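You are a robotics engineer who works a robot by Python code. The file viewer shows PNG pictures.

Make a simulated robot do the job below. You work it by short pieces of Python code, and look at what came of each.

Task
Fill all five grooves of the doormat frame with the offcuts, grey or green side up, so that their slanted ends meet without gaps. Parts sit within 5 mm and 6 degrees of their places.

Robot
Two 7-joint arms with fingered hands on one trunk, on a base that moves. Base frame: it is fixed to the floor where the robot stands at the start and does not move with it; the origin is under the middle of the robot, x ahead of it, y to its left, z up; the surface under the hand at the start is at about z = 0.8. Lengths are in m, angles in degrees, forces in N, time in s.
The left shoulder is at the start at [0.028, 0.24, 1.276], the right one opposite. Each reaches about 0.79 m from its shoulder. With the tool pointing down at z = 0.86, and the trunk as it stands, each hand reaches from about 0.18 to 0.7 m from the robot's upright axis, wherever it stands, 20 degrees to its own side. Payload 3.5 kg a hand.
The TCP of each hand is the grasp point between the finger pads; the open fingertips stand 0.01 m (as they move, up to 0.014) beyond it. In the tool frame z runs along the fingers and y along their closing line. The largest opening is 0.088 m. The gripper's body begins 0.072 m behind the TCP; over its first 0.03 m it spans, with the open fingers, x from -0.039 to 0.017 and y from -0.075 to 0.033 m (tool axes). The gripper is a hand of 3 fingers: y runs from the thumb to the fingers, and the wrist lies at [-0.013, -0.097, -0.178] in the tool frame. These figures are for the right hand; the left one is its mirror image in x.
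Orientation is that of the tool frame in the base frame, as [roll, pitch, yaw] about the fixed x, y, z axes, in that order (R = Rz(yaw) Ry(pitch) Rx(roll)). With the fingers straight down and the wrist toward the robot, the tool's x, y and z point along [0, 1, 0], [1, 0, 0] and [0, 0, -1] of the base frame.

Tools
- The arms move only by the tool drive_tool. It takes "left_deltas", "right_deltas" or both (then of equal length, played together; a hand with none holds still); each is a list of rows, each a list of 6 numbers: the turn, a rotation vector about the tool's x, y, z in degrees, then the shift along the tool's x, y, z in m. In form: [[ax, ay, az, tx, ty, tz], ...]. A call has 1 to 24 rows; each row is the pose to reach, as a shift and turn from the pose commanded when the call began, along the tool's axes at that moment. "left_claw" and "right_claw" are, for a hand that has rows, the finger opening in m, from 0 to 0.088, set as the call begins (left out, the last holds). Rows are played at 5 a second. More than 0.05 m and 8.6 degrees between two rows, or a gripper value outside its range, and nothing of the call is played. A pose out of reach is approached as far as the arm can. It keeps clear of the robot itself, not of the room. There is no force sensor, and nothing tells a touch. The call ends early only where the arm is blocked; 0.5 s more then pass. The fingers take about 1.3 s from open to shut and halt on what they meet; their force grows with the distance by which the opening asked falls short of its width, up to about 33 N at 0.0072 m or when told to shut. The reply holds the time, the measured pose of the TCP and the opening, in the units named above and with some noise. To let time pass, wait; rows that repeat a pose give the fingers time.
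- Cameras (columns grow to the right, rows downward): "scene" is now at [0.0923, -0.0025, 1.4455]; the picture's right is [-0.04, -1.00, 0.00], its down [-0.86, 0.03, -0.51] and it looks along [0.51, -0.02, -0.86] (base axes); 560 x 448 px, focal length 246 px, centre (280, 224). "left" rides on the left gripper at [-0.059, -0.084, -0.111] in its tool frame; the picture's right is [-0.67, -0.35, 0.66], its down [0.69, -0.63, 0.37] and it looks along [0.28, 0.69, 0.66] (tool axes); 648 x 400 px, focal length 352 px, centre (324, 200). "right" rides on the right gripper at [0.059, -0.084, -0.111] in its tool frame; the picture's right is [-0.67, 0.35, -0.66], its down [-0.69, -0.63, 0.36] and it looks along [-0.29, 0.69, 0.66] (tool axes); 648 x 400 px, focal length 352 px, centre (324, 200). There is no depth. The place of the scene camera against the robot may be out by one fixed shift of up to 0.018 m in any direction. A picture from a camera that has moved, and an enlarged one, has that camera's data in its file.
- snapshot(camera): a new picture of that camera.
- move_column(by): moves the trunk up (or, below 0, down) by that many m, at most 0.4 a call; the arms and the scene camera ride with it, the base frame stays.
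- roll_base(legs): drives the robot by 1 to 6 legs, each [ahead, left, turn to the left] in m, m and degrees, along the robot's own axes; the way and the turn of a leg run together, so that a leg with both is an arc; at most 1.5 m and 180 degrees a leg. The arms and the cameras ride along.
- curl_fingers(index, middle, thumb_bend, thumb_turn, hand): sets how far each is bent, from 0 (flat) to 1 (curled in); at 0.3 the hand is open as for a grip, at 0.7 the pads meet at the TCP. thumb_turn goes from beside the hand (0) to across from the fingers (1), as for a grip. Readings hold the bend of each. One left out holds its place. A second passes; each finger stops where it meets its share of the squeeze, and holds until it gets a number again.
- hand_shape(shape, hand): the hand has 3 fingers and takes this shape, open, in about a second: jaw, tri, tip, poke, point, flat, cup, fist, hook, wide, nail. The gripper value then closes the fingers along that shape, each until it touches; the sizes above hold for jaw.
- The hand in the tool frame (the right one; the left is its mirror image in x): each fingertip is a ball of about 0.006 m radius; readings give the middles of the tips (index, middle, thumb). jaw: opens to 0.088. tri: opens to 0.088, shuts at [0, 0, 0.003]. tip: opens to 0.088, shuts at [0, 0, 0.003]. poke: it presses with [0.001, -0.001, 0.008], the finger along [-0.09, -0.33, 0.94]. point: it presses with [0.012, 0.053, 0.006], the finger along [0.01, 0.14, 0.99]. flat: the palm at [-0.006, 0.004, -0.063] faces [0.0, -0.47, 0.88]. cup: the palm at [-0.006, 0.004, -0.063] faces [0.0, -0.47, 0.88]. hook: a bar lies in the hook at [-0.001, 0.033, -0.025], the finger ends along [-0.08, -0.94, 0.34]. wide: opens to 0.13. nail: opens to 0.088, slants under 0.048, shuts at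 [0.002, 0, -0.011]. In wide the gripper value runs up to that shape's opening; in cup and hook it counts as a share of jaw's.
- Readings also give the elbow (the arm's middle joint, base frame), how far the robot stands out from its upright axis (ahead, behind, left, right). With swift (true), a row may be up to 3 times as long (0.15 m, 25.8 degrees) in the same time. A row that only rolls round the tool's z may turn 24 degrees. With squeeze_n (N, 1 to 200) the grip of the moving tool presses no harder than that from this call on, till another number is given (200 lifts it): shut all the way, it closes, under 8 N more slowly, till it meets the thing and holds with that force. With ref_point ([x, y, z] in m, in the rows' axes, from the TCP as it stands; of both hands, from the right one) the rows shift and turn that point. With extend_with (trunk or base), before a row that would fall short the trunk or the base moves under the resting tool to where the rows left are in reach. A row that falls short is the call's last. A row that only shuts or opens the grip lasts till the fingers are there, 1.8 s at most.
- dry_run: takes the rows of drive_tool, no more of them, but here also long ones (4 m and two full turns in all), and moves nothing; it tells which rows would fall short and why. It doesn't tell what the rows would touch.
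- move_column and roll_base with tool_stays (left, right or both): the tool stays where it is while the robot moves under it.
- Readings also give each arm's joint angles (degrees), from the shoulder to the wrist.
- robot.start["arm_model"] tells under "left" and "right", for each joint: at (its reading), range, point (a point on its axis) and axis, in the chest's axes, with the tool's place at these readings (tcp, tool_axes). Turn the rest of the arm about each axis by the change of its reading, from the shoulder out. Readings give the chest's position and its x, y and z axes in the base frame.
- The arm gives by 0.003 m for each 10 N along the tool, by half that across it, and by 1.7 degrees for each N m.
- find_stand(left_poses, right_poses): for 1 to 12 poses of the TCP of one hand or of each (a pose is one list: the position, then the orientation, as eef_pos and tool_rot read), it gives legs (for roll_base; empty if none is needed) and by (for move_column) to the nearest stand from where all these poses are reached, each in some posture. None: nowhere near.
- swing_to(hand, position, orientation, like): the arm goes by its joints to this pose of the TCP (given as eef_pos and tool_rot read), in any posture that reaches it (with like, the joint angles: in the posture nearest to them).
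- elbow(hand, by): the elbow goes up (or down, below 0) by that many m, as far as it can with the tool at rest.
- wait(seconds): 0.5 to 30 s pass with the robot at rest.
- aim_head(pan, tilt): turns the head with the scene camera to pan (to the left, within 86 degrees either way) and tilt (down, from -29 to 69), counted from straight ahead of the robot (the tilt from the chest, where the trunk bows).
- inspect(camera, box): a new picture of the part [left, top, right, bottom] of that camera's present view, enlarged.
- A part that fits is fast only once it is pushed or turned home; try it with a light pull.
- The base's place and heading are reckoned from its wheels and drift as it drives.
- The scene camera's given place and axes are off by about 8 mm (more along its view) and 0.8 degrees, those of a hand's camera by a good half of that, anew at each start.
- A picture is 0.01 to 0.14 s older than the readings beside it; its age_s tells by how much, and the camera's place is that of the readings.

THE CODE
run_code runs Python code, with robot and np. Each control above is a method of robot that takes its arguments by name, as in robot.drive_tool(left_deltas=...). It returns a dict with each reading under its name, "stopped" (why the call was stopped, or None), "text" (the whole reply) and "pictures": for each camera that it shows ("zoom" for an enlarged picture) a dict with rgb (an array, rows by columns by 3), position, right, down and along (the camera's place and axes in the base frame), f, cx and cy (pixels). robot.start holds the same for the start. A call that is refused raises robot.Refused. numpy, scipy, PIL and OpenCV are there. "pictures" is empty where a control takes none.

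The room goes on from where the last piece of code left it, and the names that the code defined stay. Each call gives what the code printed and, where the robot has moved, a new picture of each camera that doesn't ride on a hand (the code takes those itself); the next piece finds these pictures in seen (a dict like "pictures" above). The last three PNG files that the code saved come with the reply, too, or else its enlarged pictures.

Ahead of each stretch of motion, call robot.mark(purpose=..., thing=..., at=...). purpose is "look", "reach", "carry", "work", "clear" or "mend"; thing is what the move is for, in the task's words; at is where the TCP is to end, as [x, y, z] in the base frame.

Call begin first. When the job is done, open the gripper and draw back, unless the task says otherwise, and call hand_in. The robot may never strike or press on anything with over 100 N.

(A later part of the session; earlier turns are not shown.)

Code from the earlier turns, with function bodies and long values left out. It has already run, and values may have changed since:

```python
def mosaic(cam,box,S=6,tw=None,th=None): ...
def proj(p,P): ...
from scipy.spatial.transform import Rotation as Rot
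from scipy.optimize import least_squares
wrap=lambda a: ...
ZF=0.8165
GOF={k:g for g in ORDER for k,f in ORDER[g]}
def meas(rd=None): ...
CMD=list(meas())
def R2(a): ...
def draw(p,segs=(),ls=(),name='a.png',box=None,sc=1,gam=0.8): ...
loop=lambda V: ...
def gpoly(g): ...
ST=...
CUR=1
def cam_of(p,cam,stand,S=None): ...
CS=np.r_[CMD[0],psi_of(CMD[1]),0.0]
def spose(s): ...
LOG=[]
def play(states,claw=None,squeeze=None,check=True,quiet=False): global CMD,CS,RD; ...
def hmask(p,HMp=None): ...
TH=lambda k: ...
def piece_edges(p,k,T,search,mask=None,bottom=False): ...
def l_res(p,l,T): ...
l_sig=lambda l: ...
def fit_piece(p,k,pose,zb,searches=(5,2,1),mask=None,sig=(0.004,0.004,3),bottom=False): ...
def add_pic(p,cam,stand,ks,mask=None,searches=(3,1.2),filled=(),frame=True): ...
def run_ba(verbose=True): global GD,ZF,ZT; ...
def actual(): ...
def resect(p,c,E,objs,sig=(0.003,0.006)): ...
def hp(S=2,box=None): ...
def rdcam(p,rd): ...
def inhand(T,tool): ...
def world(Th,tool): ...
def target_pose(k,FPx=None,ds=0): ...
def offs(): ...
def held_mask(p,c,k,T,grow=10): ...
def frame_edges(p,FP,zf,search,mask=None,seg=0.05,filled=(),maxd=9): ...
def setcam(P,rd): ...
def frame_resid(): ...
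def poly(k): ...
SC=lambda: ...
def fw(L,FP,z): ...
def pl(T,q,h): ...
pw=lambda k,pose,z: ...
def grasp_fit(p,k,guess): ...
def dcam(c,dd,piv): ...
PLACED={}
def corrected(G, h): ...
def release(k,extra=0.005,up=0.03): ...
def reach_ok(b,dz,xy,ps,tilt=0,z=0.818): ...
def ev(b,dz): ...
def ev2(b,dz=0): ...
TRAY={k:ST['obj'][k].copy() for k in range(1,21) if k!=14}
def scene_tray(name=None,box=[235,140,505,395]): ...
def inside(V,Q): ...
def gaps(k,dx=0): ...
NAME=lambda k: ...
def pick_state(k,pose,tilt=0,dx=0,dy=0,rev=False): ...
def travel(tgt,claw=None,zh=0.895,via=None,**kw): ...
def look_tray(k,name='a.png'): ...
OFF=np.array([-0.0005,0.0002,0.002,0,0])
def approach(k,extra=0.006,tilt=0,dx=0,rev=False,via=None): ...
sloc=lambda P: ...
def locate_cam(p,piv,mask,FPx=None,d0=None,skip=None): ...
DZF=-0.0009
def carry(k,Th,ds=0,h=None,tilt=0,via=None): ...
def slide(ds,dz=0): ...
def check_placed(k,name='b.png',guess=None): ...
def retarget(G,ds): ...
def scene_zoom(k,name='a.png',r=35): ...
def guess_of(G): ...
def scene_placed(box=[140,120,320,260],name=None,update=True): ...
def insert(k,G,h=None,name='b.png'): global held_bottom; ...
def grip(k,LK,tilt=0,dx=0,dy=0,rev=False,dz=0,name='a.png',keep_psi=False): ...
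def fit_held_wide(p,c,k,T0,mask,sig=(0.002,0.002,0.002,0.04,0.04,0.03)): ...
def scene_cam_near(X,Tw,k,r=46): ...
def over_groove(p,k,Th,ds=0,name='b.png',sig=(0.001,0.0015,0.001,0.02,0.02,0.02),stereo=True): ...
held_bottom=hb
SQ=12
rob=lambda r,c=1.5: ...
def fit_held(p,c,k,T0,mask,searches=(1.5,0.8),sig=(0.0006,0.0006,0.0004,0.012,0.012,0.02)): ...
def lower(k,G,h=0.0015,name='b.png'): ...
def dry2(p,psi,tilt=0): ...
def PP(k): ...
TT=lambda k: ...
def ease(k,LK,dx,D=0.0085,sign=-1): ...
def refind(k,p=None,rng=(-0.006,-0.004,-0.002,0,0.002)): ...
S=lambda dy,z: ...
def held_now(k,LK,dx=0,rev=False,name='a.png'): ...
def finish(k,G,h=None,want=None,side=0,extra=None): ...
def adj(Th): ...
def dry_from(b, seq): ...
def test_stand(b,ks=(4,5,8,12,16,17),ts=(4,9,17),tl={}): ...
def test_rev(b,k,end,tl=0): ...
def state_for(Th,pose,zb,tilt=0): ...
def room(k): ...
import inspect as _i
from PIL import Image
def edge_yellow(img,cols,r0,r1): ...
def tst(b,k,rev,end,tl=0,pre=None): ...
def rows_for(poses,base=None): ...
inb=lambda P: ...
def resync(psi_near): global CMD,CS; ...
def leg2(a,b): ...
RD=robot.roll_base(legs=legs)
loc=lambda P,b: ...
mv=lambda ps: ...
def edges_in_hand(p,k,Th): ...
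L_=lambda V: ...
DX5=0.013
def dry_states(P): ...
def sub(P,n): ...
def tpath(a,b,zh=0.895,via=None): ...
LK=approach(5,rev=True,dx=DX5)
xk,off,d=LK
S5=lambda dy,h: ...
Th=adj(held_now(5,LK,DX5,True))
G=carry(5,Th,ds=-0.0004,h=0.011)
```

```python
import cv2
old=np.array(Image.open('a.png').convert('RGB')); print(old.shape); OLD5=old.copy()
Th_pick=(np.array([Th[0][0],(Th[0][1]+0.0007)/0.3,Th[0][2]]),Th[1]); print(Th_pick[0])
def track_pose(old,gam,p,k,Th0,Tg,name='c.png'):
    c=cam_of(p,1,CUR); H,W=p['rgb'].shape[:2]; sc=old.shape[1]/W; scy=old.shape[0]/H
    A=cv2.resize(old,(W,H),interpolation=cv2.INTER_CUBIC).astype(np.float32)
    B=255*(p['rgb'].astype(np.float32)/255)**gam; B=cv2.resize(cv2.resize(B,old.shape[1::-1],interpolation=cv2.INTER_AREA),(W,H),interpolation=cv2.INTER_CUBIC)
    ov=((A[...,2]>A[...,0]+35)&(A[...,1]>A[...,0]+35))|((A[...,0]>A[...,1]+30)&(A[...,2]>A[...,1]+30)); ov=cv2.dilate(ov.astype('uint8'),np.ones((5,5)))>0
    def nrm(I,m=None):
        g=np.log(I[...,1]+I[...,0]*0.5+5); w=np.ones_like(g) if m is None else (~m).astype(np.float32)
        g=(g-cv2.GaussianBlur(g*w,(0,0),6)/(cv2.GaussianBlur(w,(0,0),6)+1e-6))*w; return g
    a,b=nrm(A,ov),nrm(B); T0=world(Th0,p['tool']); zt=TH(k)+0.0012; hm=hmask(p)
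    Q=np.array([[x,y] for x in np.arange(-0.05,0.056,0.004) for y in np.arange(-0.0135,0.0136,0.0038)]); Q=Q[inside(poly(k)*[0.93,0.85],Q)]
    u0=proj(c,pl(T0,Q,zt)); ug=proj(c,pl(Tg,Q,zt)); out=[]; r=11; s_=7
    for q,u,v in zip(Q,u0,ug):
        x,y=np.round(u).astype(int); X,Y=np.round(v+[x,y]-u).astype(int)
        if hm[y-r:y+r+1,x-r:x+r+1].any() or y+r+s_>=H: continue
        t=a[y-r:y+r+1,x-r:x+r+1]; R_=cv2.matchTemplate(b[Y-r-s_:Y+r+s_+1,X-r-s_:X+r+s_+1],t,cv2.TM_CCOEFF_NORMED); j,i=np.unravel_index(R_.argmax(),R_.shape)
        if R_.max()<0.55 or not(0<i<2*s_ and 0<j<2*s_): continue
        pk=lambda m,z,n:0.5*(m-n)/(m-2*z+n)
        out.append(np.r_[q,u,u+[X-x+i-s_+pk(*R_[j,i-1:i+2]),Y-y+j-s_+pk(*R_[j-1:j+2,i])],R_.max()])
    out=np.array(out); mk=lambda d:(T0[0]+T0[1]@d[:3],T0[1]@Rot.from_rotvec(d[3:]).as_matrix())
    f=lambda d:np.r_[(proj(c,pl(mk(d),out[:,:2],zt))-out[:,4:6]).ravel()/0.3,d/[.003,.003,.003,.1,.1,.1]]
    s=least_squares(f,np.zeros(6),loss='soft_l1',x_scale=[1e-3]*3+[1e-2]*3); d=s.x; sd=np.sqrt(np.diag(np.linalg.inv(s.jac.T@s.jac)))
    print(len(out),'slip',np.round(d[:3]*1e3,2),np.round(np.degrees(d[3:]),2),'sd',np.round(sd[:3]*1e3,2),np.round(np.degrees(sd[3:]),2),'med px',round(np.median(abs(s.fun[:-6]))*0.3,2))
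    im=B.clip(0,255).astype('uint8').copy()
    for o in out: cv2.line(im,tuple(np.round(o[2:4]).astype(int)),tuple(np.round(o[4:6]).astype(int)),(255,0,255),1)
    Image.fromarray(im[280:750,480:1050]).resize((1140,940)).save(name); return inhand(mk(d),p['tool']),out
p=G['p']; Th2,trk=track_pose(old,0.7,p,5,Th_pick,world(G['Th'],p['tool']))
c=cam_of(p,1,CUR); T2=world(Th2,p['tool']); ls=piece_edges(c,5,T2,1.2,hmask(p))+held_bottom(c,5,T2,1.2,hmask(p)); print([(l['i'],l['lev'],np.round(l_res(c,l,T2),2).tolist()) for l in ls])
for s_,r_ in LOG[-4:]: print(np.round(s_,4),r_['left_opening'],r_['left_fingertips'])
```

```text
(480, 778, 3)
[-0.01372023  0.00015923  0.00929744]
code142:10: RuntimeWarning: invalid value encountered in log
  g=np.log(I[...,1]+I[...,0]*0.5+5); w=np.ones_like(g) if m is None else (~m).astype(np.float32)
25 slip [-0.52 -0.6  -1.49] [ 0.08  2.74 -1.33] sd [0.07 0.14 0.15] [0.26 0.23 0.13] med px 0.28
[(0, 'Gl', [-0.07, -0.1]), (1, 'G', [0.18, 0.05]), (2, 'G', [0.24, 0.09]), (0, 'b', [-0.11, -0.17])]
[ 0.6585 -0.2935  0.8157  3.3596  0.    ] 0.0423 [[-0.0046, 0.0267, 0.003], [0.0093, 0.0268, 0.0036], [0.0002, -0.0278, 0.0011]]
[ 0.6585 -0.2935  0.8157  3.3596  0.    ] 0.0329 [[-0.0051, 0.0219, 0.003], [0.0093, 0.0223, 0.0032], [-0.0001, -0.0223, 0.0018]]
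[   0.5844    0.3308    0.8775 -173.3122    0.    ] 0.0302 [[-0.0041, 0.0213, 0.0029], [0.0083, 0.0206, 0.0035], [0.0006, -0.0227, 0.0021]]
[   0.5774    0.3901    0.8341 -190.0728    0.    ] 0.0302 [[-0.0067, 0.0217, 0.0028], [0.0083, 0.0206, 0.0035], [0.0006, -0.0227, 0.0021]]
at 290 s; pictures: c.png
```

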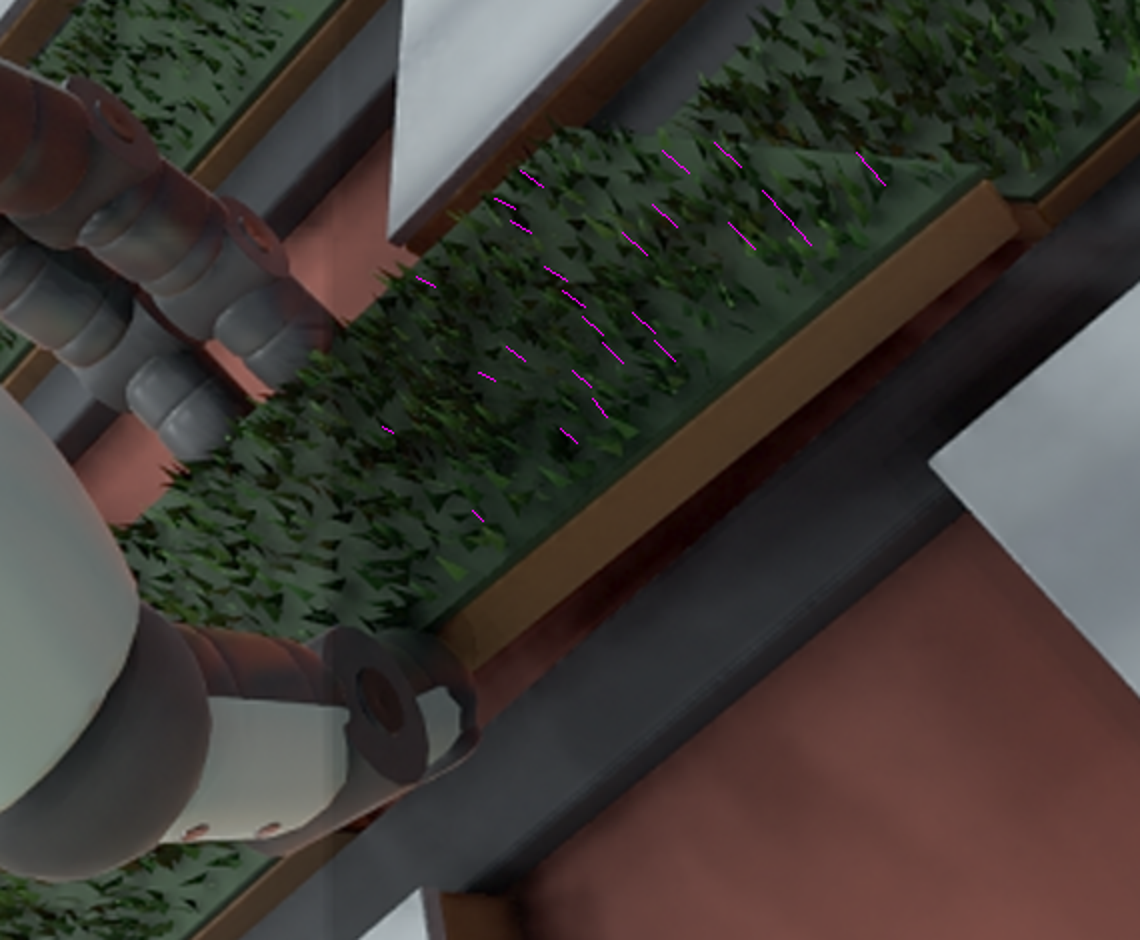

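```python
old=np.clip(OLD5,6,255)
_l=np.log; 
import warnings; warnings.simplefilter('ignore')
src=_i.getsource(track_pose).replace("np.log(I[...,1]+I[...,0]*0.5+5)","np.log(np.maximum(I[...,1]+I[...,0]*0.5,0)+25)"); exec(src)
Th2,trk=track_pose(OLD5,0.7,p,5,Th_pick,world(Th2,p['tool']))
T2=world(Th2,p['tool']); ls=piece_edges(c,5,T2,1.2,hmask(p))+held_bottom(c,5,T2,1.2,hmask(p)); print([(l['i'],l['lev'],np.round(l_res(c,l,T2),2).tolist()) for l in ls])
def piece_world(p,k,Th,d0=None):
    c=cam_of(p,1,CUR); T=world(Th,p['tool'])
    cc,E,dd=locate_cam(p,T[0],hmask(p)|held_mask(p,c,k,T),d0=d0 if d0 is not None else np.r_[0.5*(CMD[0]+np.array([0.001,0.001,0])-p['tool'][0])[:2],DZF,0,0,0])
    Rd=Rot.from_rotvec(dd[3:]).as_matrix(); Tw=(T[0]+dd[:3],Rd@T[1]); Ra=Rd@p['tool'][1]; Pa=Tw[0]-Ra@Th[0]
    FPx=ST['obj'][0]; tp=target_pose(k); V=pl(Tw,poly(k),0); V0=pw(k,tp,0)
    print(' corners vs nominal (along, across, height) mm',np.round(np.c_[(V-V0)[:,:2]@R2(FPx[2]),V[:,2]-ZF]*1e3,1).tolist(),'off',np.round((Pa-CMD[0])*1e3,1))
    return dict(Tw=Tw,dp=Pa-CMD[0],dR=Ra@CMD[1].T,Th=Th,cc=cc,E=E,p=p)
def solve_state(W,k,ds,h,level=1.0,across=0):
    tp=target_pose(k,ds=ds); tp[:2]+=R2(tp[2])@[0,across]; pit0=np.degrees(W['Tw'][1][2,0])
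    def f(s):
        P,R=spose(s); R=W['dR']@R; T=(P+W['dp']+R@W['Th'][0],R@W['Th'][1])
        return np.r_[(T[0]-np.r_[tp[:2],ZF+h])*1e3,wrap(np.degrees(np.arctan2(T[1][1,0],T[1][0,0]))-tp[2]),np.degrees(T[1][2,0])-(1-level)*pit0]
    return least_squares(f,CS.copy(),x_scale=[1e-3]*3+[1,1]).x
W=piece_world(p,5,Th2); s1=solve_state(W,5,-0.0004,0.0075); s2=solve_state(W,5,-0.0004,-0.0025); print(CS,s1,s2,dry_states([s1,s2]))
```

```text
29 slip [-0.51 -0.56 -1.58] [ 0.09  2.66 -1.36] sd [0.07 0.11 0.12] [0.22 0.21 0.12] med px 0.32
[(0, 'Gl', [-0.09, -0.1]), (1, 'G', [0.19, 0.06]), (2, 'G', [0.27, 0.14]), (0, 'b', [-0.13, -0.17])]
 cam corr mm [ 1.   1.8 -0.9] [ 0.    0.11 -0.03] sd [0.18 0.15 0.21] edges 0 ends [] medr 0.5 nb [(14, 0, -0.1), (14, 1, -0.1), (20, 2, 0.1), (20, 3, 0.3), (10, 0, -0.0), (10, 3, 0.1), (15, 0, -0.0), (1, 0, 0.3), (1, 1, 0.5), (1, 2, 0.3), (1, 3, -0.0), (13, 0, -0.2), (18, 0, 0.2), (18, 2, 0.3), (19, 1, 0.1), (19, 2, 0.0), (3, 0, 0.3), (3, 3, 0.2), (16, 0, 0.7), (16, 1, -0.2), (16, 3, 0.1), (4, 0, 0.8), (4, 2, 0.4), (4, 3, -1.0)]
 corners vs nominal (along, across, height) mm [[-0.4, -0.2, 10.7], [-0.5, -2.5, 6.2], [0.4, -1.9, 7.1], [0.5, 0.1, 10.9]] off [1.7 1.3 0.6]
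[   0.57739649    0.39005299    0.83406494 -190.07278326    0.        ] [   0.57645266    0.3893004     0.83220614 -188.7472275    -2.6780971 ] [   0.57645266    0.3893004     0.82220614 -188.7472275    -2.6780971 ] every row is in reach
at 290 s; pictures: scene, c.png
```

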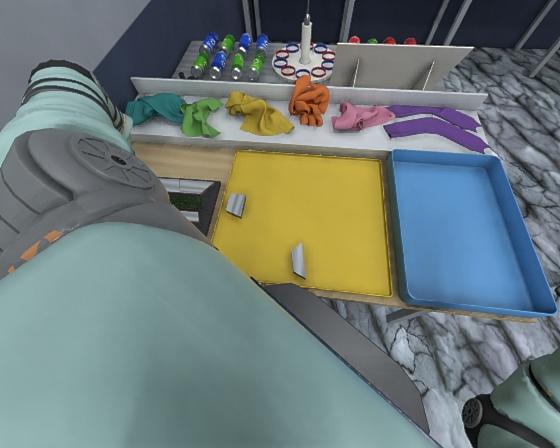

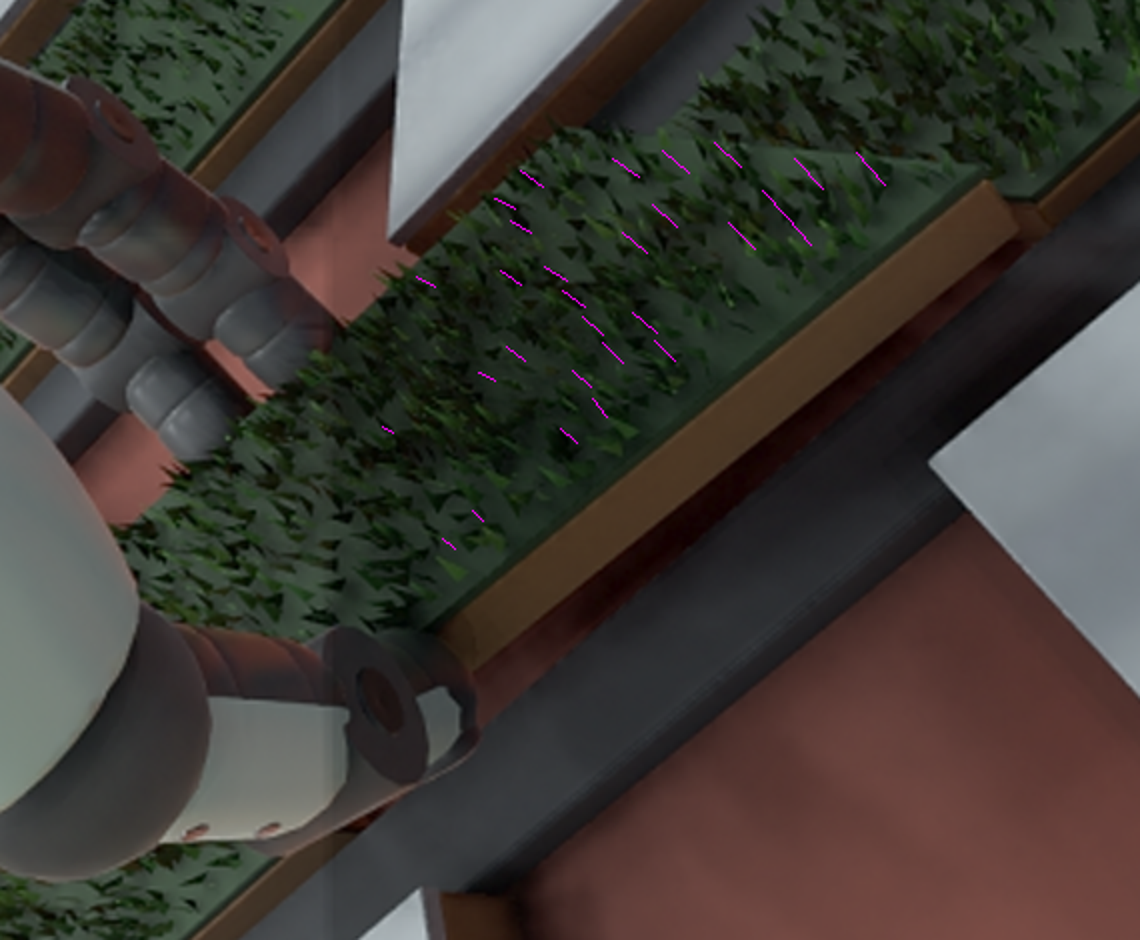

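```python
ref5=(255*(p['rgb']/255.)**0.7).astype('uint8')
s=solve_state(W,5,-0.0004,0.002)
robot.mark(purpose='carry',thing=NAME(5),at=[float(s[0]),float(s[1]),float(s[2]-0.003)])
play([s+[0,0,0.0068,0,0],s+[0,0,0.0055,0,0],s+[0,0,0.002,0,0],s],quiet=True)
p=hp(); Th3,trk=track_pose(ref5,0.7,p,5,Th2,world(Th2,p['tool']))
W=piece_world(p,5,Th3)
draw(W['cc'],loop(fw(gpoly(GOF[5]),ST['obj'][0],ZF))+loop(pl(W['Tw'],poly(5),0)),[],'b.png',box=(300,0,1296,800),gam=0.6)
z=mosaic('left',[230,150,520,400],S=4); Image.fromarray((255*(z['rgb']/255.)**0.55).astype('uint8')).save('c.png')
```

```text
116 slip [ 0.03 -0.01  0.01] [-0.01 -0.02 -0.02] sd [0.02 0.04 0.04] [0.07 0.05 0.04] med px 0.03
 cam corr mm [ 1.2  0.8 -1.3] [ 0.01  0.07 -0.03] sd [0.18 0.14 0.19] edges 0 ends [] medr 0.48 nb [(14, 0, -0.1), (14, 1, -0.1), (20, 2, 0.1), (20, 3, 0.2), (10, 0, 0.0), (10, 3, 0.1), (15, 0, 0.0), (1, 0, 0.3), (1, 1, 0.5), (1, 2, 0.4), (1, 3, -0.0), (13, 0, -0.2), (18, 0, 0.2), (18, 2, 0.3), (19, 1, 0.1), (19, 2, 0.1), (3, 0, 0.2), (3, 3, 0.2), (16, 0, 0.7), (16, 1, -0.2), (16, 3, 0.1), (4, 0, 0.8), (4, 2, 0.4), (4, 3, -1.2)]
 corners vs nominal (along, across, height) mm [[-0.6, 1.2, 1.9], [-0.6, 0.6, 1.5], [-0.4, 0.8, 1.6], [-0.4, 1.3, 1.9]] off [0.8 1.3 0.4]
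at 291 s; pictures: scene, b.png, c.png
```

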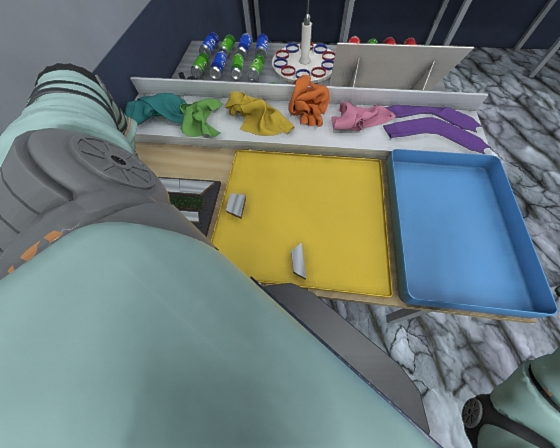

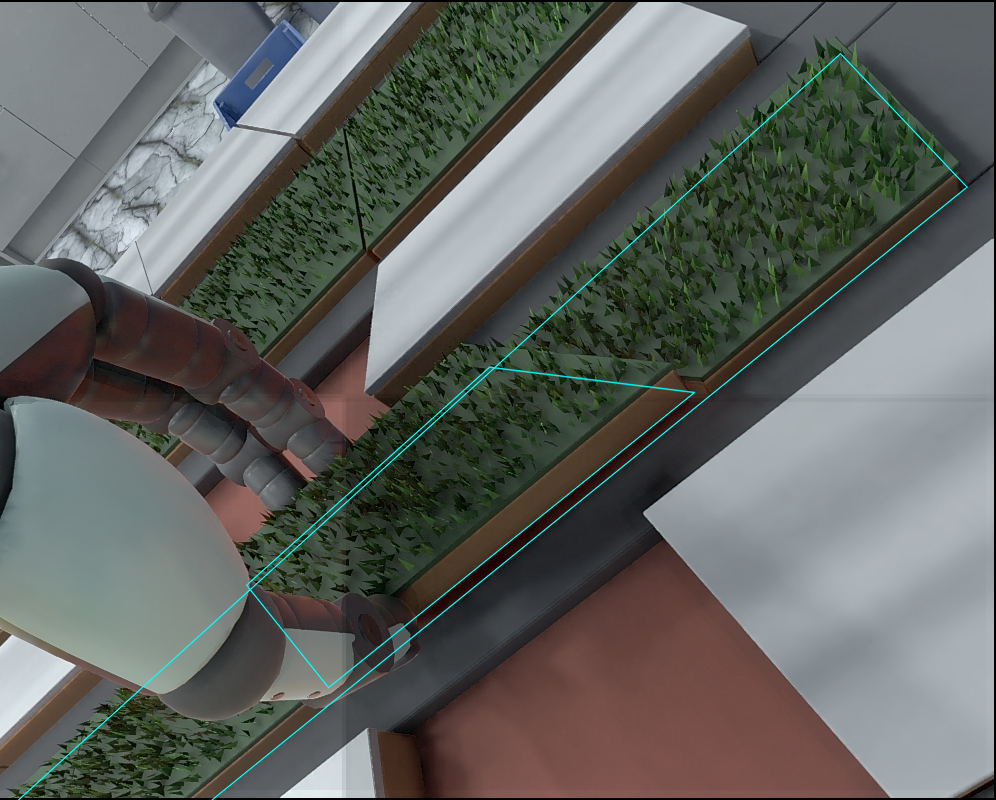

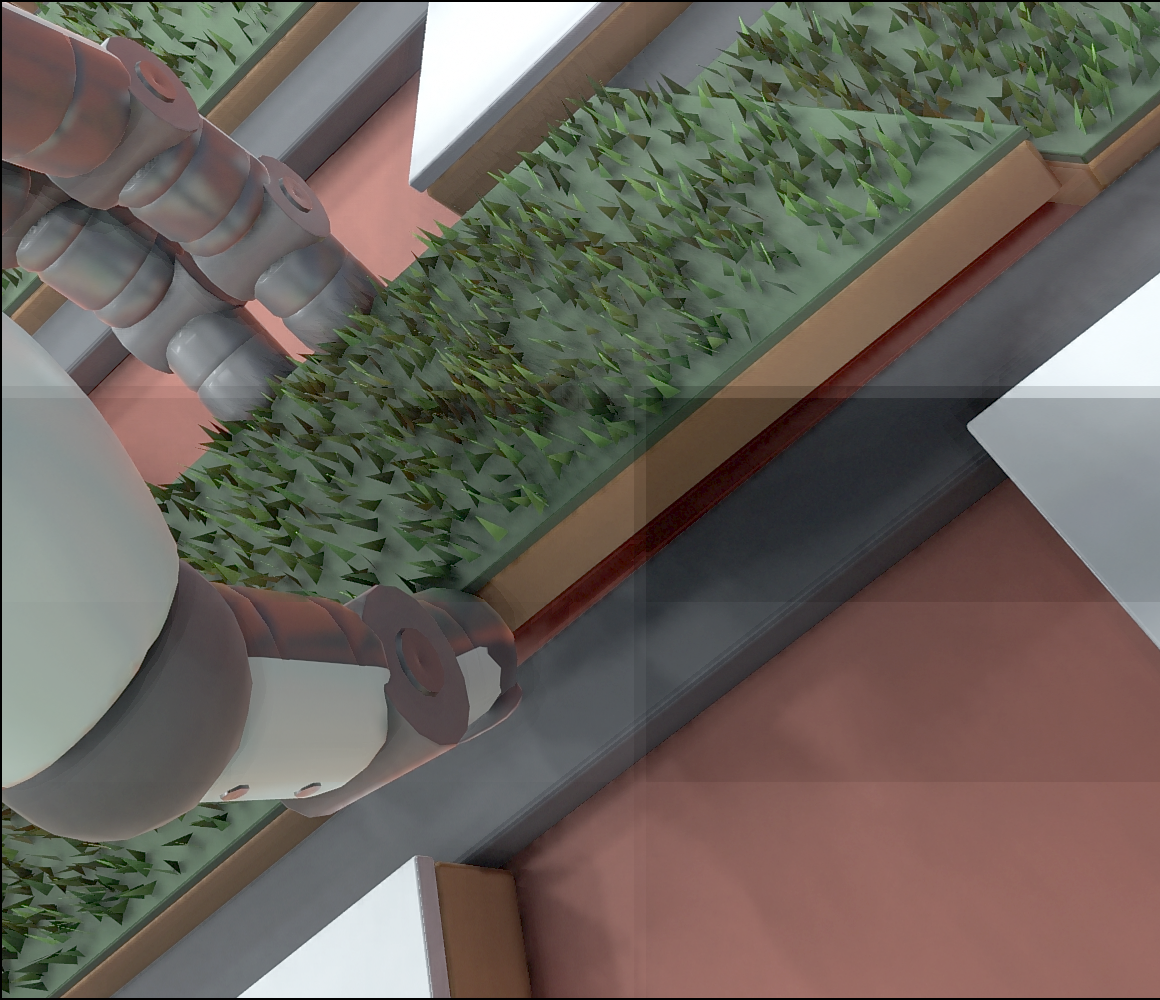

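```python
s=solve_state(W,5,-0.0003,-0.0024)
play([s+[0,0,0.004,0,0],s+[0,0,0.0034,0,0],s+[0,0,0.0014,0,0],s],quiet=True)
p=hp(); Th4,trk=track_pose(ref5,0.7,p,5,Th2,world(Th2,p['tool']))
W=piece_world(p,5,Th4)
z=mosaic('left',[230,150,520,400],S=4); Image.fromarray((255*(z['rgb']/255.)**0.55).astype('uint8')).save('c.png')
```

```text
96 slip [0.61 0.08 0.62] [-0.04 -1.81  1.01] sd [0.03 0.06 0.06] [0.09 0.07 0.05] med px 0.17
 cam corr mm [ 1.5  1.4 -0.3] [ 0.05  0.06 -0.14] sd [0.2  0.15 0.2 ] edges 0 ends [] medr 0.49 nb [(14, 0, -0.8), (14, 1, 0.2), (20, 2, 0.1), (20, 3, 0.3), (10, 0, 0.1), (10, 3, 0.1), (15, 0, 0.0), (1, 0, 0.4), (1, 2, 0.3), (1, 3, -0.1), (13, 0, -0.1), (18, 0, 0.2), (18, 2, 0.4), (19, 1, 0.2), (19, 2, 0.1), (3, 0, 0.3), (3, 3, 0.1), (16, 0, 0.7), (16, 1, -0.2), (16, 3, 0.2), (4, 0, 0.8), (4, 2, 0.5), (4, 3, -1.3)]
 corners vs nominal (along, across, height) mm [[0.8, -0.9, -3.4], [0.7, 0.9, 0.1], [0.0, 0.4, -1.1], [0.1, -1.2, -4.1]] off [ 1.   1.4 -0. ]
at 292 s; pictures: scene, c.png
```

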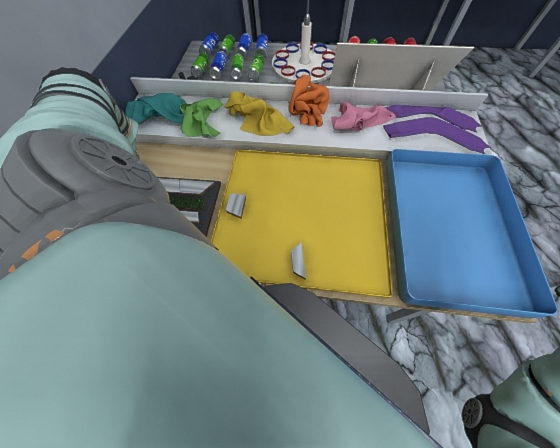

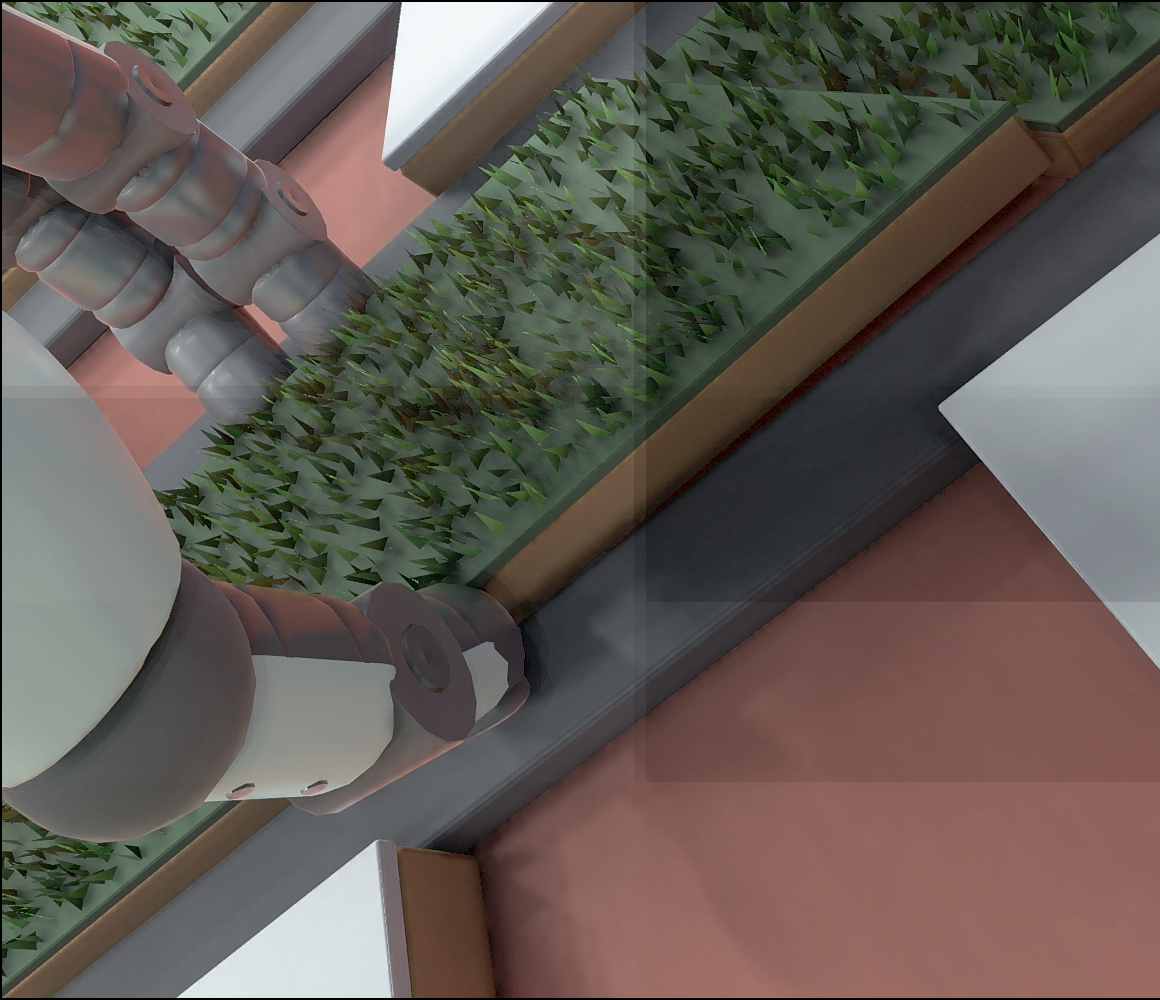

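```python
s=solve_state(W,5,-0.0002,-0.002,level=0.4,across=-0.0002); s[2]=CS[2]+0.0003; print(s-CS)
play([s],quiet=True)
p=hp(); Th5,trk=track_pose(ref5,0.7,p,5,Th2,world(Th4,p['tool']))
W=piece_world(p,5,Th5)
z=mosaic('left',[230,150,520,400],S=4); Image.fromarray((255*(z['rgb']/255.)**0.55).astype('uint8')).save('c.png')
```

```text
[-0.00033198 -0.00041471  0.0003     -1.08196933  0.8383173 ]
111 slip [ 0.1  -0.03 -0.04] [ 0.55 -0.08  0.81] sd [0.03 0.05 0.05] [0.09 0.06 0.04] med px 0.13
 cam corr mm [ 1.3  0.9 -0.7] [ 0.12  0.08 -0.08] sd [0.2  0.15 0.21] edges 0 ends [] medr 0.5 nb [(14, 0, -0.8), (14, 1, 0.3), (20, 2, 0.1), (20, 3, 0.3), (10, 0, 0.1), (10, 3, 0.2), (15, 0, 0.0), (1, 0, 0.4), (1, 2, 0.3), (1, 3, -0.1), (13, 0, -0.1), (18, 0, 0.2), (18, 2, 0.4), (19, 1, 0.2), (19, 2, 0.1), (3, 0, 0.2), (3, 3, 0.2), (16, 0, 0.7), (16, 1, -0.1), (16, 3, 0.1), (4, 0, 0.9), (4, 2, 0.5), (4, 3, -1.4)]
 corners vs nominal (along, across, height) mm [[-0.6, 0.3, -2.8], [-0.6, 0.4, -3.6], [-0.6, 0.4, -3.2], [-0.6, 0.3, -2.6]] off [ 0.5  1.6 -0.4]
at 293 s; pictures: scene, c.png
```

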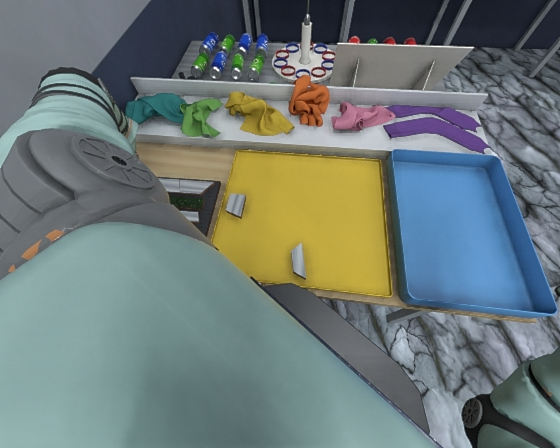

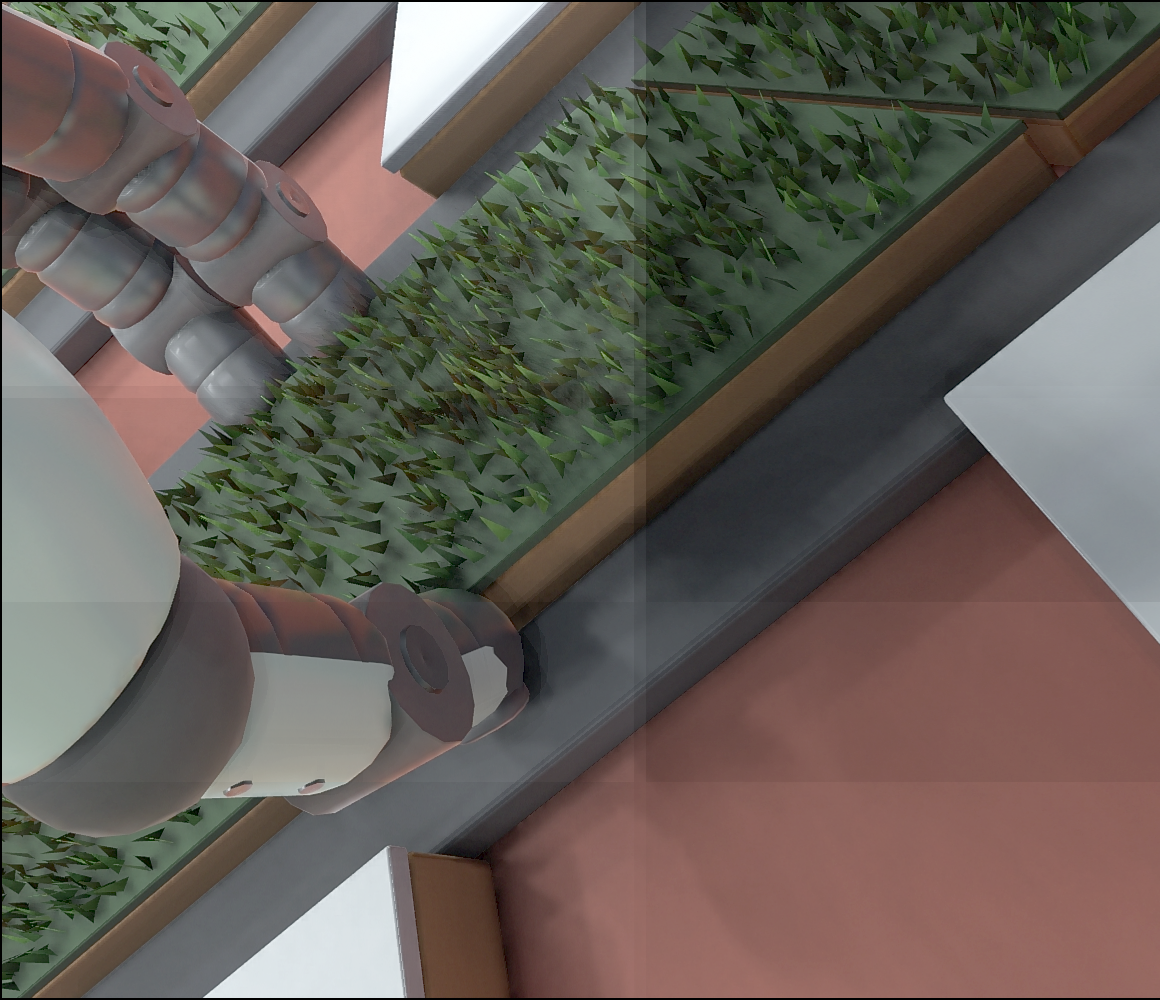

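```python
release(5,extra=0.005); p=check_placed(5,'c.png',guess=target_pose(5,ds=-0.0006))
b=np.array(RD['robot x, y, heading'],float)
s=pick_state(17,TRAY[17],0,0,0,True); s0=s-OFF; hov=s0+[0,0,0.028,0,0]
tp=target_pose(17); e=np.r_[tp[:2],ZF+0.0142-0.003-0.002,-188.9,0]
P1=tpath(CS,hov); P2=tpath(s0,e+[0,0,0.016,0,0],0.90)
print(len(P1),len(P2),dry_states(np.vstack([sub(P1,10),[s0],sub(P2,12),[e]])))
```

```text
t 295.1 at [0.5772, 0.3901, 0.8541] err mm [0.  1.2 1.3] deg [-0.13 -0.28 -0.03] open 0.0414 q [40.0, 84.1, -123.3, 50.7, -52.5, 82.2, -45.2] elb [0.4892, 0.2626, 1.241] chest z 1.275
 cam corr mm [ 0.1  0.4 -1.3] [ 0.17  0.11 -0.06] sd [0.15 0.17 0.2 ] edges 0 ends [] medr 0.43 nb [(14, 0, -0.8), (14, 1, -0.1), (14, 3, -0.6), (20, 2, 0.1), (20, 3, 0.5), (10, 0, 0.1), (10, 1, 0.6), (10, 3, 0.1), (15, 0, 0.1), (7, 0, 0.0), (7, 3, 0.4), (1, 0, 0.4), (1, 1, 0.1), (1, 2, 0.1), (1, 3, -0.0), (13, 0, -0.3), (18, 0, 0.1), (18, 2, 0.2), (19, 1, -0.0), (19, 2, 0.1), (3, 0, 0.2), (3, 3, 0.0), (16, 0, 0.7), (16, 1, -0.4), (16, 3, 0.2), (4, 0, 0.8), (4, 1, 0.2), (4, 2, 0.3), (4, 3, -0.8)]
 PLACED 5 along/across mm [-1.14  0.53] dz 0.17 yaw -0.1 [(0, 'Gl', [0.01, 0.02]), (1, 'G', [0.01, -0.03]), (2, 'G', [0.23, 0.08])]
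15 16 every row is in reach
at 295 s; pictures: scene, c.png
```

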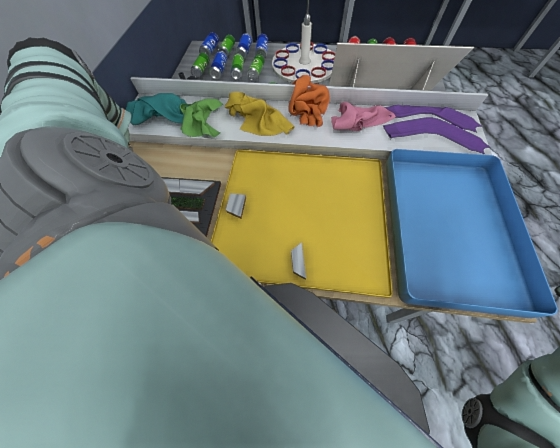

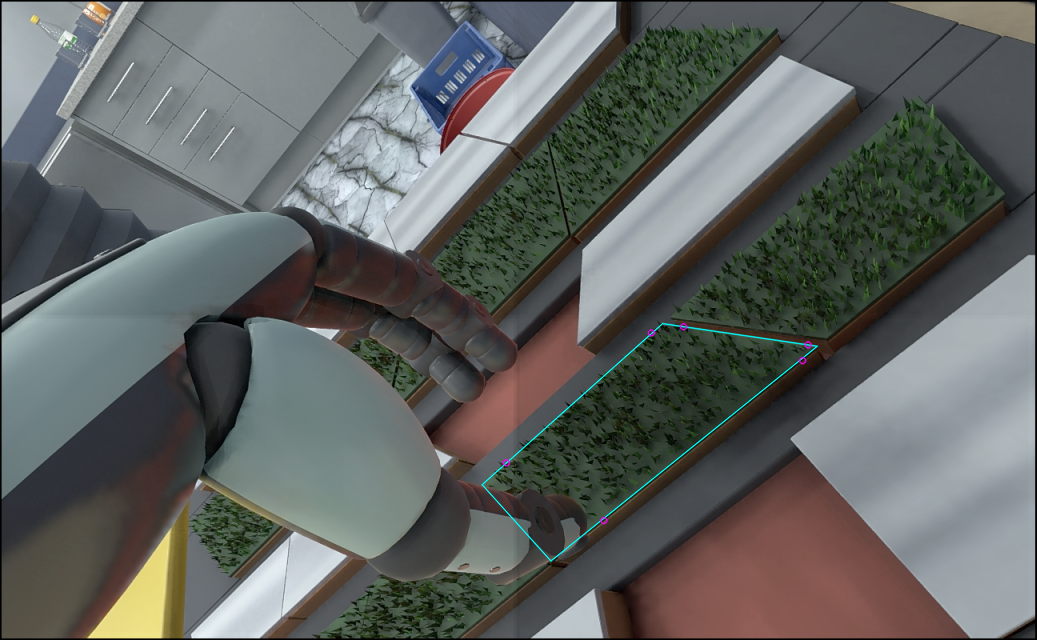

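```python
for k in (14,1): check_placed(k,'c.png',guess=PLACED[k].copy())
room(17); room(9)
LK=approach(17,rev=True)
```

```text
cam corr mm [ 0.   0.5 -1.3] [ 0.15  0.1  -0.02] sd [0.15 0.16 0.22] edges 0 ends [] medr 0.4 nb [(20, 2, 0.2), (20, 3, 0.4), (10, 0, 0.0), (10, 1, 0.5), (10, 3, 0.1), (15, 0, 0.0), (7, 0, 0.0), (7, 3, 0.4), (1, 0, 0.3), (1, 1, 0.1), (1, 2, 0.2), (1, 3, -0.0), (13, 0, -0.3), (18, 0, 0.1), (18, 2, 0.2), (19, 1, 0.1), (19, 2, 0.2), (3, 0, 0.2), (3, 3, -0.0), (16, 0, 0.7), (16, 1, -0.4), (16, 3, 0.2), (4, 0, 0.8), (4, 1, 0.1), (4, 2, 0.3), (4, 3, -0.8), (5, 0, -0.2), (5, 1, 0.2)]
 PLACED 14 along/across mm [0.   0.37] dz 0.32 yaw -0.09 [(0, 'Gl', [0.01, -0.02]), (1, 'G', [0.14, 0.05]), (2, 'G', [0.21, 0.1]), (3, 'Gl', [-0.07, 0.12])]
 cam corr mm [ 0.   0.5 -1.4] [ 0.15  0.13 -0.03] sd [0.14 0.15 0.23] edges 0 ends [] medr 0.36 nb [(14, 0, -0.1), (14, 1, 0.2), (14, 3, -0.0), (20, 2, 0.1), (20, 3, 0.5), (10, 0, 0.1), (10, 1, 0.5), (10, 3, 0.1), (15, 0, 0.1), (7, 0, 0.0), (7, 3, 0.4), (13, 0, -0.3), (18, 0, 0.1), (18, 2, 0.2), (19, 1, 0.1), (19, 2, 0.1), (3, 0, 0.2), (3, 3, -0.0), (16, 0, 0.7), (16, 1, -0.4), (16, 3, 0.2), (4, 0, 0.8), (4, 1, 0.1), (4, 2, 0.3), (4, 3, -0.8), (5, 0, -0.1), (5, 1, 0.1)]
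 PLACED 1 along/across mm [-0.18 -0.72] dz 0.24 yaw -0.01 [(0, 'gl', [0.11, 0.16]), (1, 'g', [0.02, -0.03]), (2, 'g', [0.11, 0.15]), (3, 'g', [-0.02, 0.02])]
 room right/left mm [2.07 2.02]
 room right/left mm [1.53 1.94]
t 299.2 at [0.3472, -0.0914, 0.8487] err mm [-0.   0.2  0.9] deg [ 0.1  -0.2   0.22] open 0.0369 q [52.6, 66.2, -111.2, 131.5, 0.6, -49.7, 95.7] elb [0.5249, 0.1594, 1.2034] chest z 1.2735
 cam corr [-1.9 -0.4 -1.1] [ 0.02 -0.04 -0.  ] off [-2.  -0.2 -0.2  0.2  0. ] piece moved [0.2 0.1 0. ] [(0, 'gl'), (0, 'b'), (1, 'gl'), (1, 'b'), (2, 'g')] 0
at 299 s; pictures: scene, c.png, a.png
```

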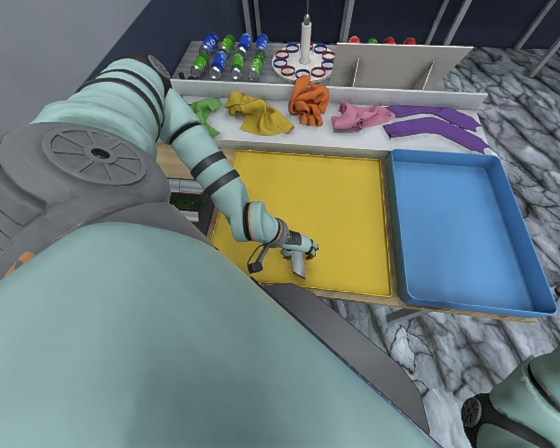

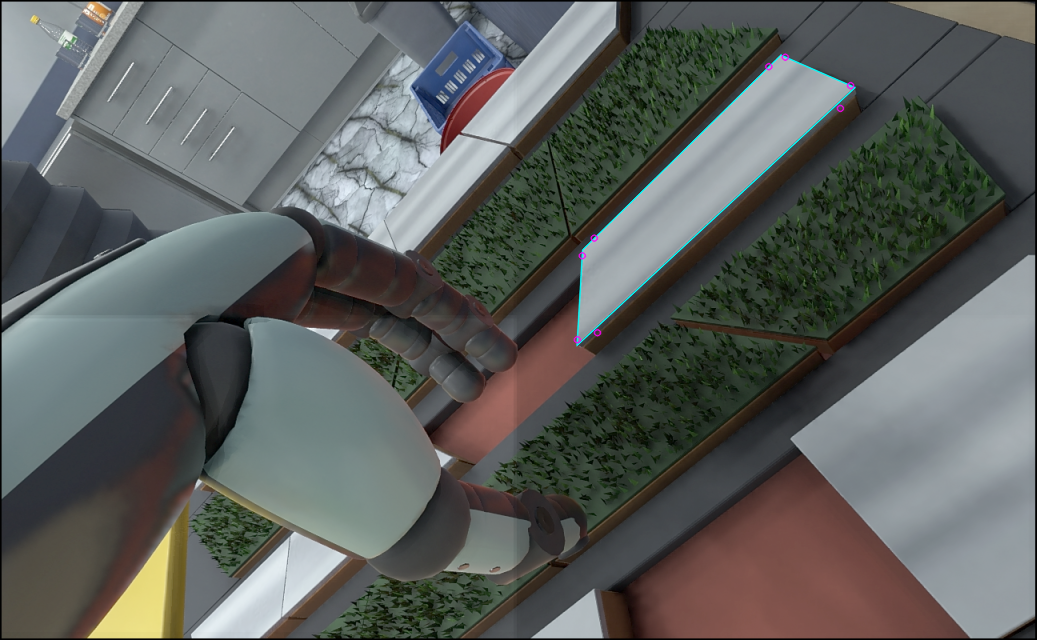

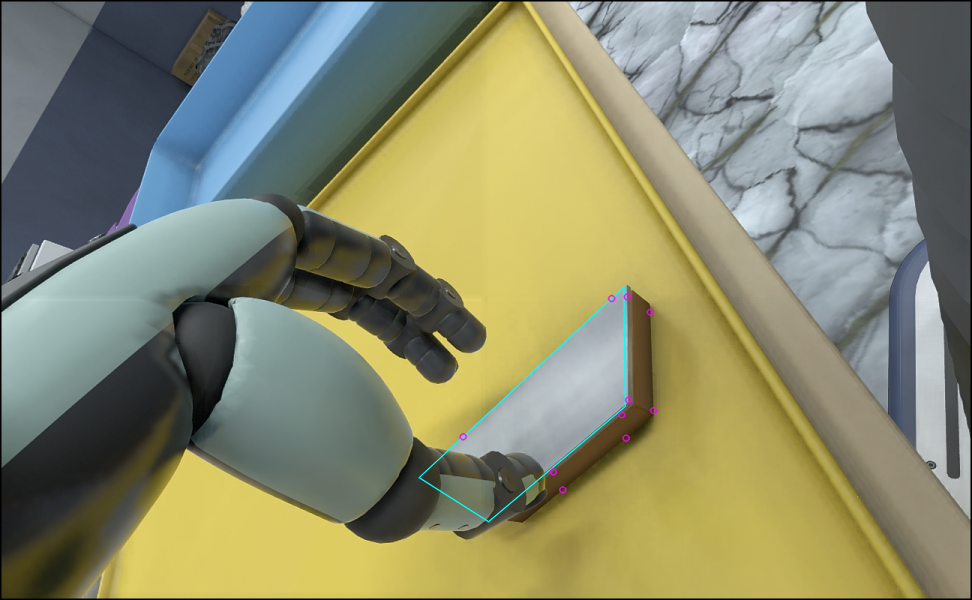

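```python
OFFF=np.array([0.0006,0.0013,0.0005])
Th=adj(grip(17,LK,rev=True))
G=carry(17,Th,ds=0.0,h=0.0135)
```

```text
t 301.5 at [0.3493, -0.0924, 0.8242] err mm [ 0.4 -0.9  2.3] deg [ 0.1 -0.2 -0.1] open 0.027 q [49.5, 63.8, -110.2, 126.3, -2.8, -46.8, 95.8] elb [0.5165, 0.1584, 1.1847] chest z 1.2735
 in hand mm [-0.7  2.9 14.9] yaw -179.84 [(0, 'gl', 0.0), (1, 'gl', 0.01)]
t 305.9 at [0.5278, 0.3862, 0.8435] err mm [-1.1  1.1  0.6] deg [-0.    0.    0.06] open 0.0269 q [36.6, 90.3, -118.6, 65.4, -53.4, 72.0, -38.6] elb [0.4778, 0.2824, 1.2658] chest z 1.2712
 cam corr mm [ 1.2  1.  -1.5] [ 0.04  0.12 -0.14] sd [0.16 0.14 0.21] edges 0 ends [] medr 0.44 nb [(14, 3, -0.1), (10, 0, 0.2), (10, 3, -0.1), (15, 1, -1.1), (7, 0, 0.1), (7, 3, 0.0), (1, 0, -0.0), (1, 1, 0.2), (1, 2, 0.3), (13, 1, -0.7), (3, 0, 0.0), (3, 2, 0.1), (16, 0, 0.7), (16, 1, -0.2), (16, 2, 0.2), (4, 0, 0.9), (4, 2, 0.2), (4, 3, -0.8), (5, 0, -0.2), (5, 1, 0.2), (5, 3, -0.0)]
 slip mm [ 0.95  0.29 -0.27] deg [0.3  0.17 0.25] sd [0.14 0.42 0.47] [(0, 'gl', 0.01), (1, 'gl', 0.0), (2, 'g', 0.0), (0, 'b', -0.07)] scene None
 piece-target(0.0): along 1.59 across 0.88 mm, underside above rib 11.85 mm, yaw 0.17, tilt [0.06 0.52] off [ 0.1  2.  -0.9]
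at 306 s; pictures: scene, a.png, b.png
```

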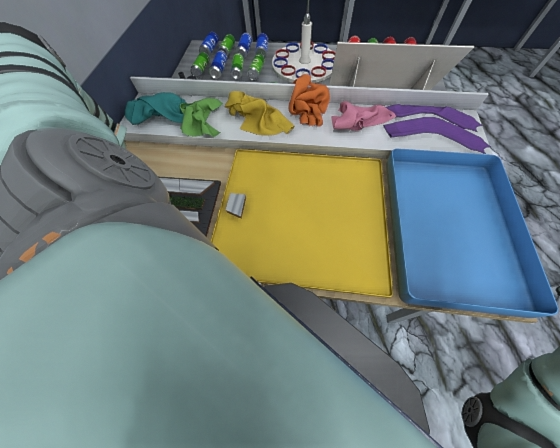

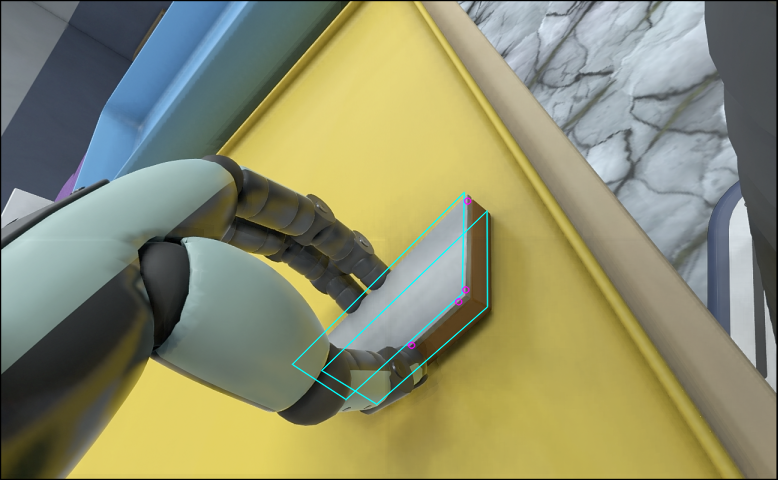

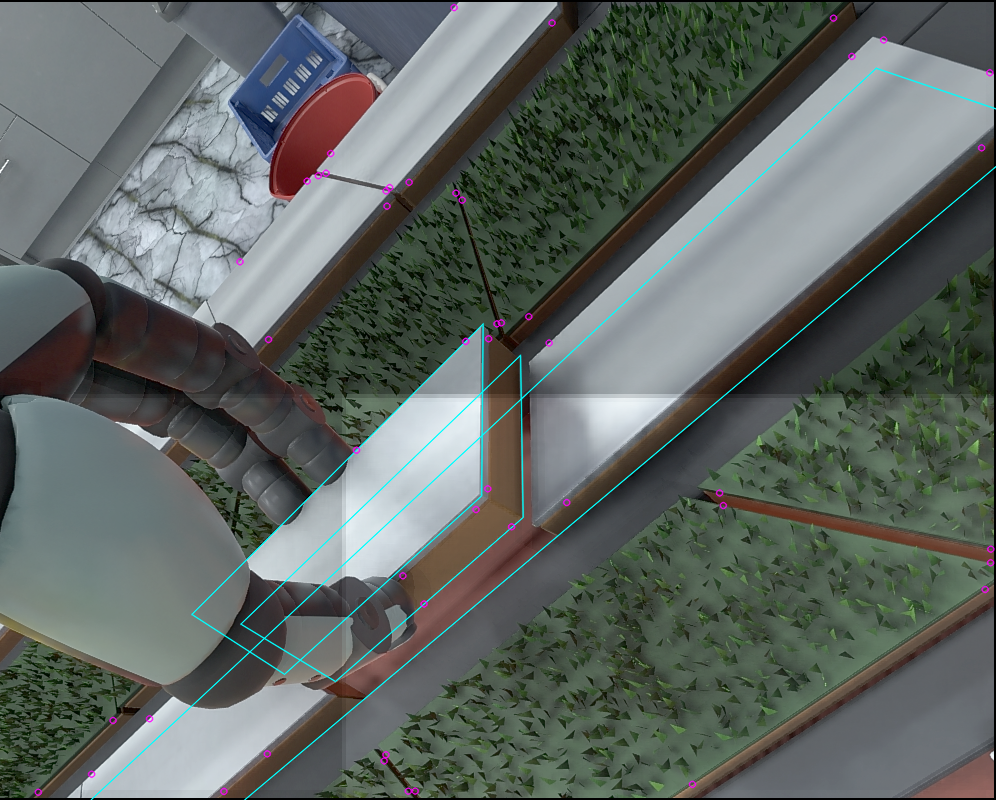

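```python
s=corrected(G,0.002); dz=CS[2]-s[2]
play([s+[0,0,dz-0.0004,0,0],s+[0,0,dz*0.7,0,0],s+[0,0,dz*0.25,0,0],s],quiet=True)
G=over_groove(hp(),17,G['Th'],0.0)
```

```text
cam corr mm [ 1.8 -0.1 -1.1] [-0.    0.18 -0.11] sd [0.16 0.13 0.19] edges 0 ends [] medr 0.47 nb [(14, 3, -0.1), (10, 0, 0.2), (10, 3, -0.1), (15, 1, -1.1), (7, 0, -0.1), (7, 3, 0.1), (1, 0, 0.1), (1, 1, 0.1), (1, 2, 0.2), (13, 1, -0.6), (2, 0, 0.4), (3, 0, -0.0), (3, 2, 0.3), (16, 0, 0.5), (16, 1, -0.1), (4, 0, 0.8), (4, 2, 0.5), (4, 3, -1.1), (5, 0, -0.2), (5, 1, 0.2), (5, 3, -0.1)]
 slip mm [ 0.07  0.05 -0.04] deg [ 0.06 -0.07 -0.04] sd [0.14 0.41 0.47] [(0, 'gl', 0.01), (1, 'gl', 0.0), (2, 'g', 0.0), (0, 'b', -0.06)] scene None
 piece-target(0.0): along 0.04 across -0.06 mm, underside above rib 2.55 mm, yaw 0.17, tilt [0.07 0.73] off [ 0.3  2.  -0.3]
at 307 s; pictures: scene, b.png
```

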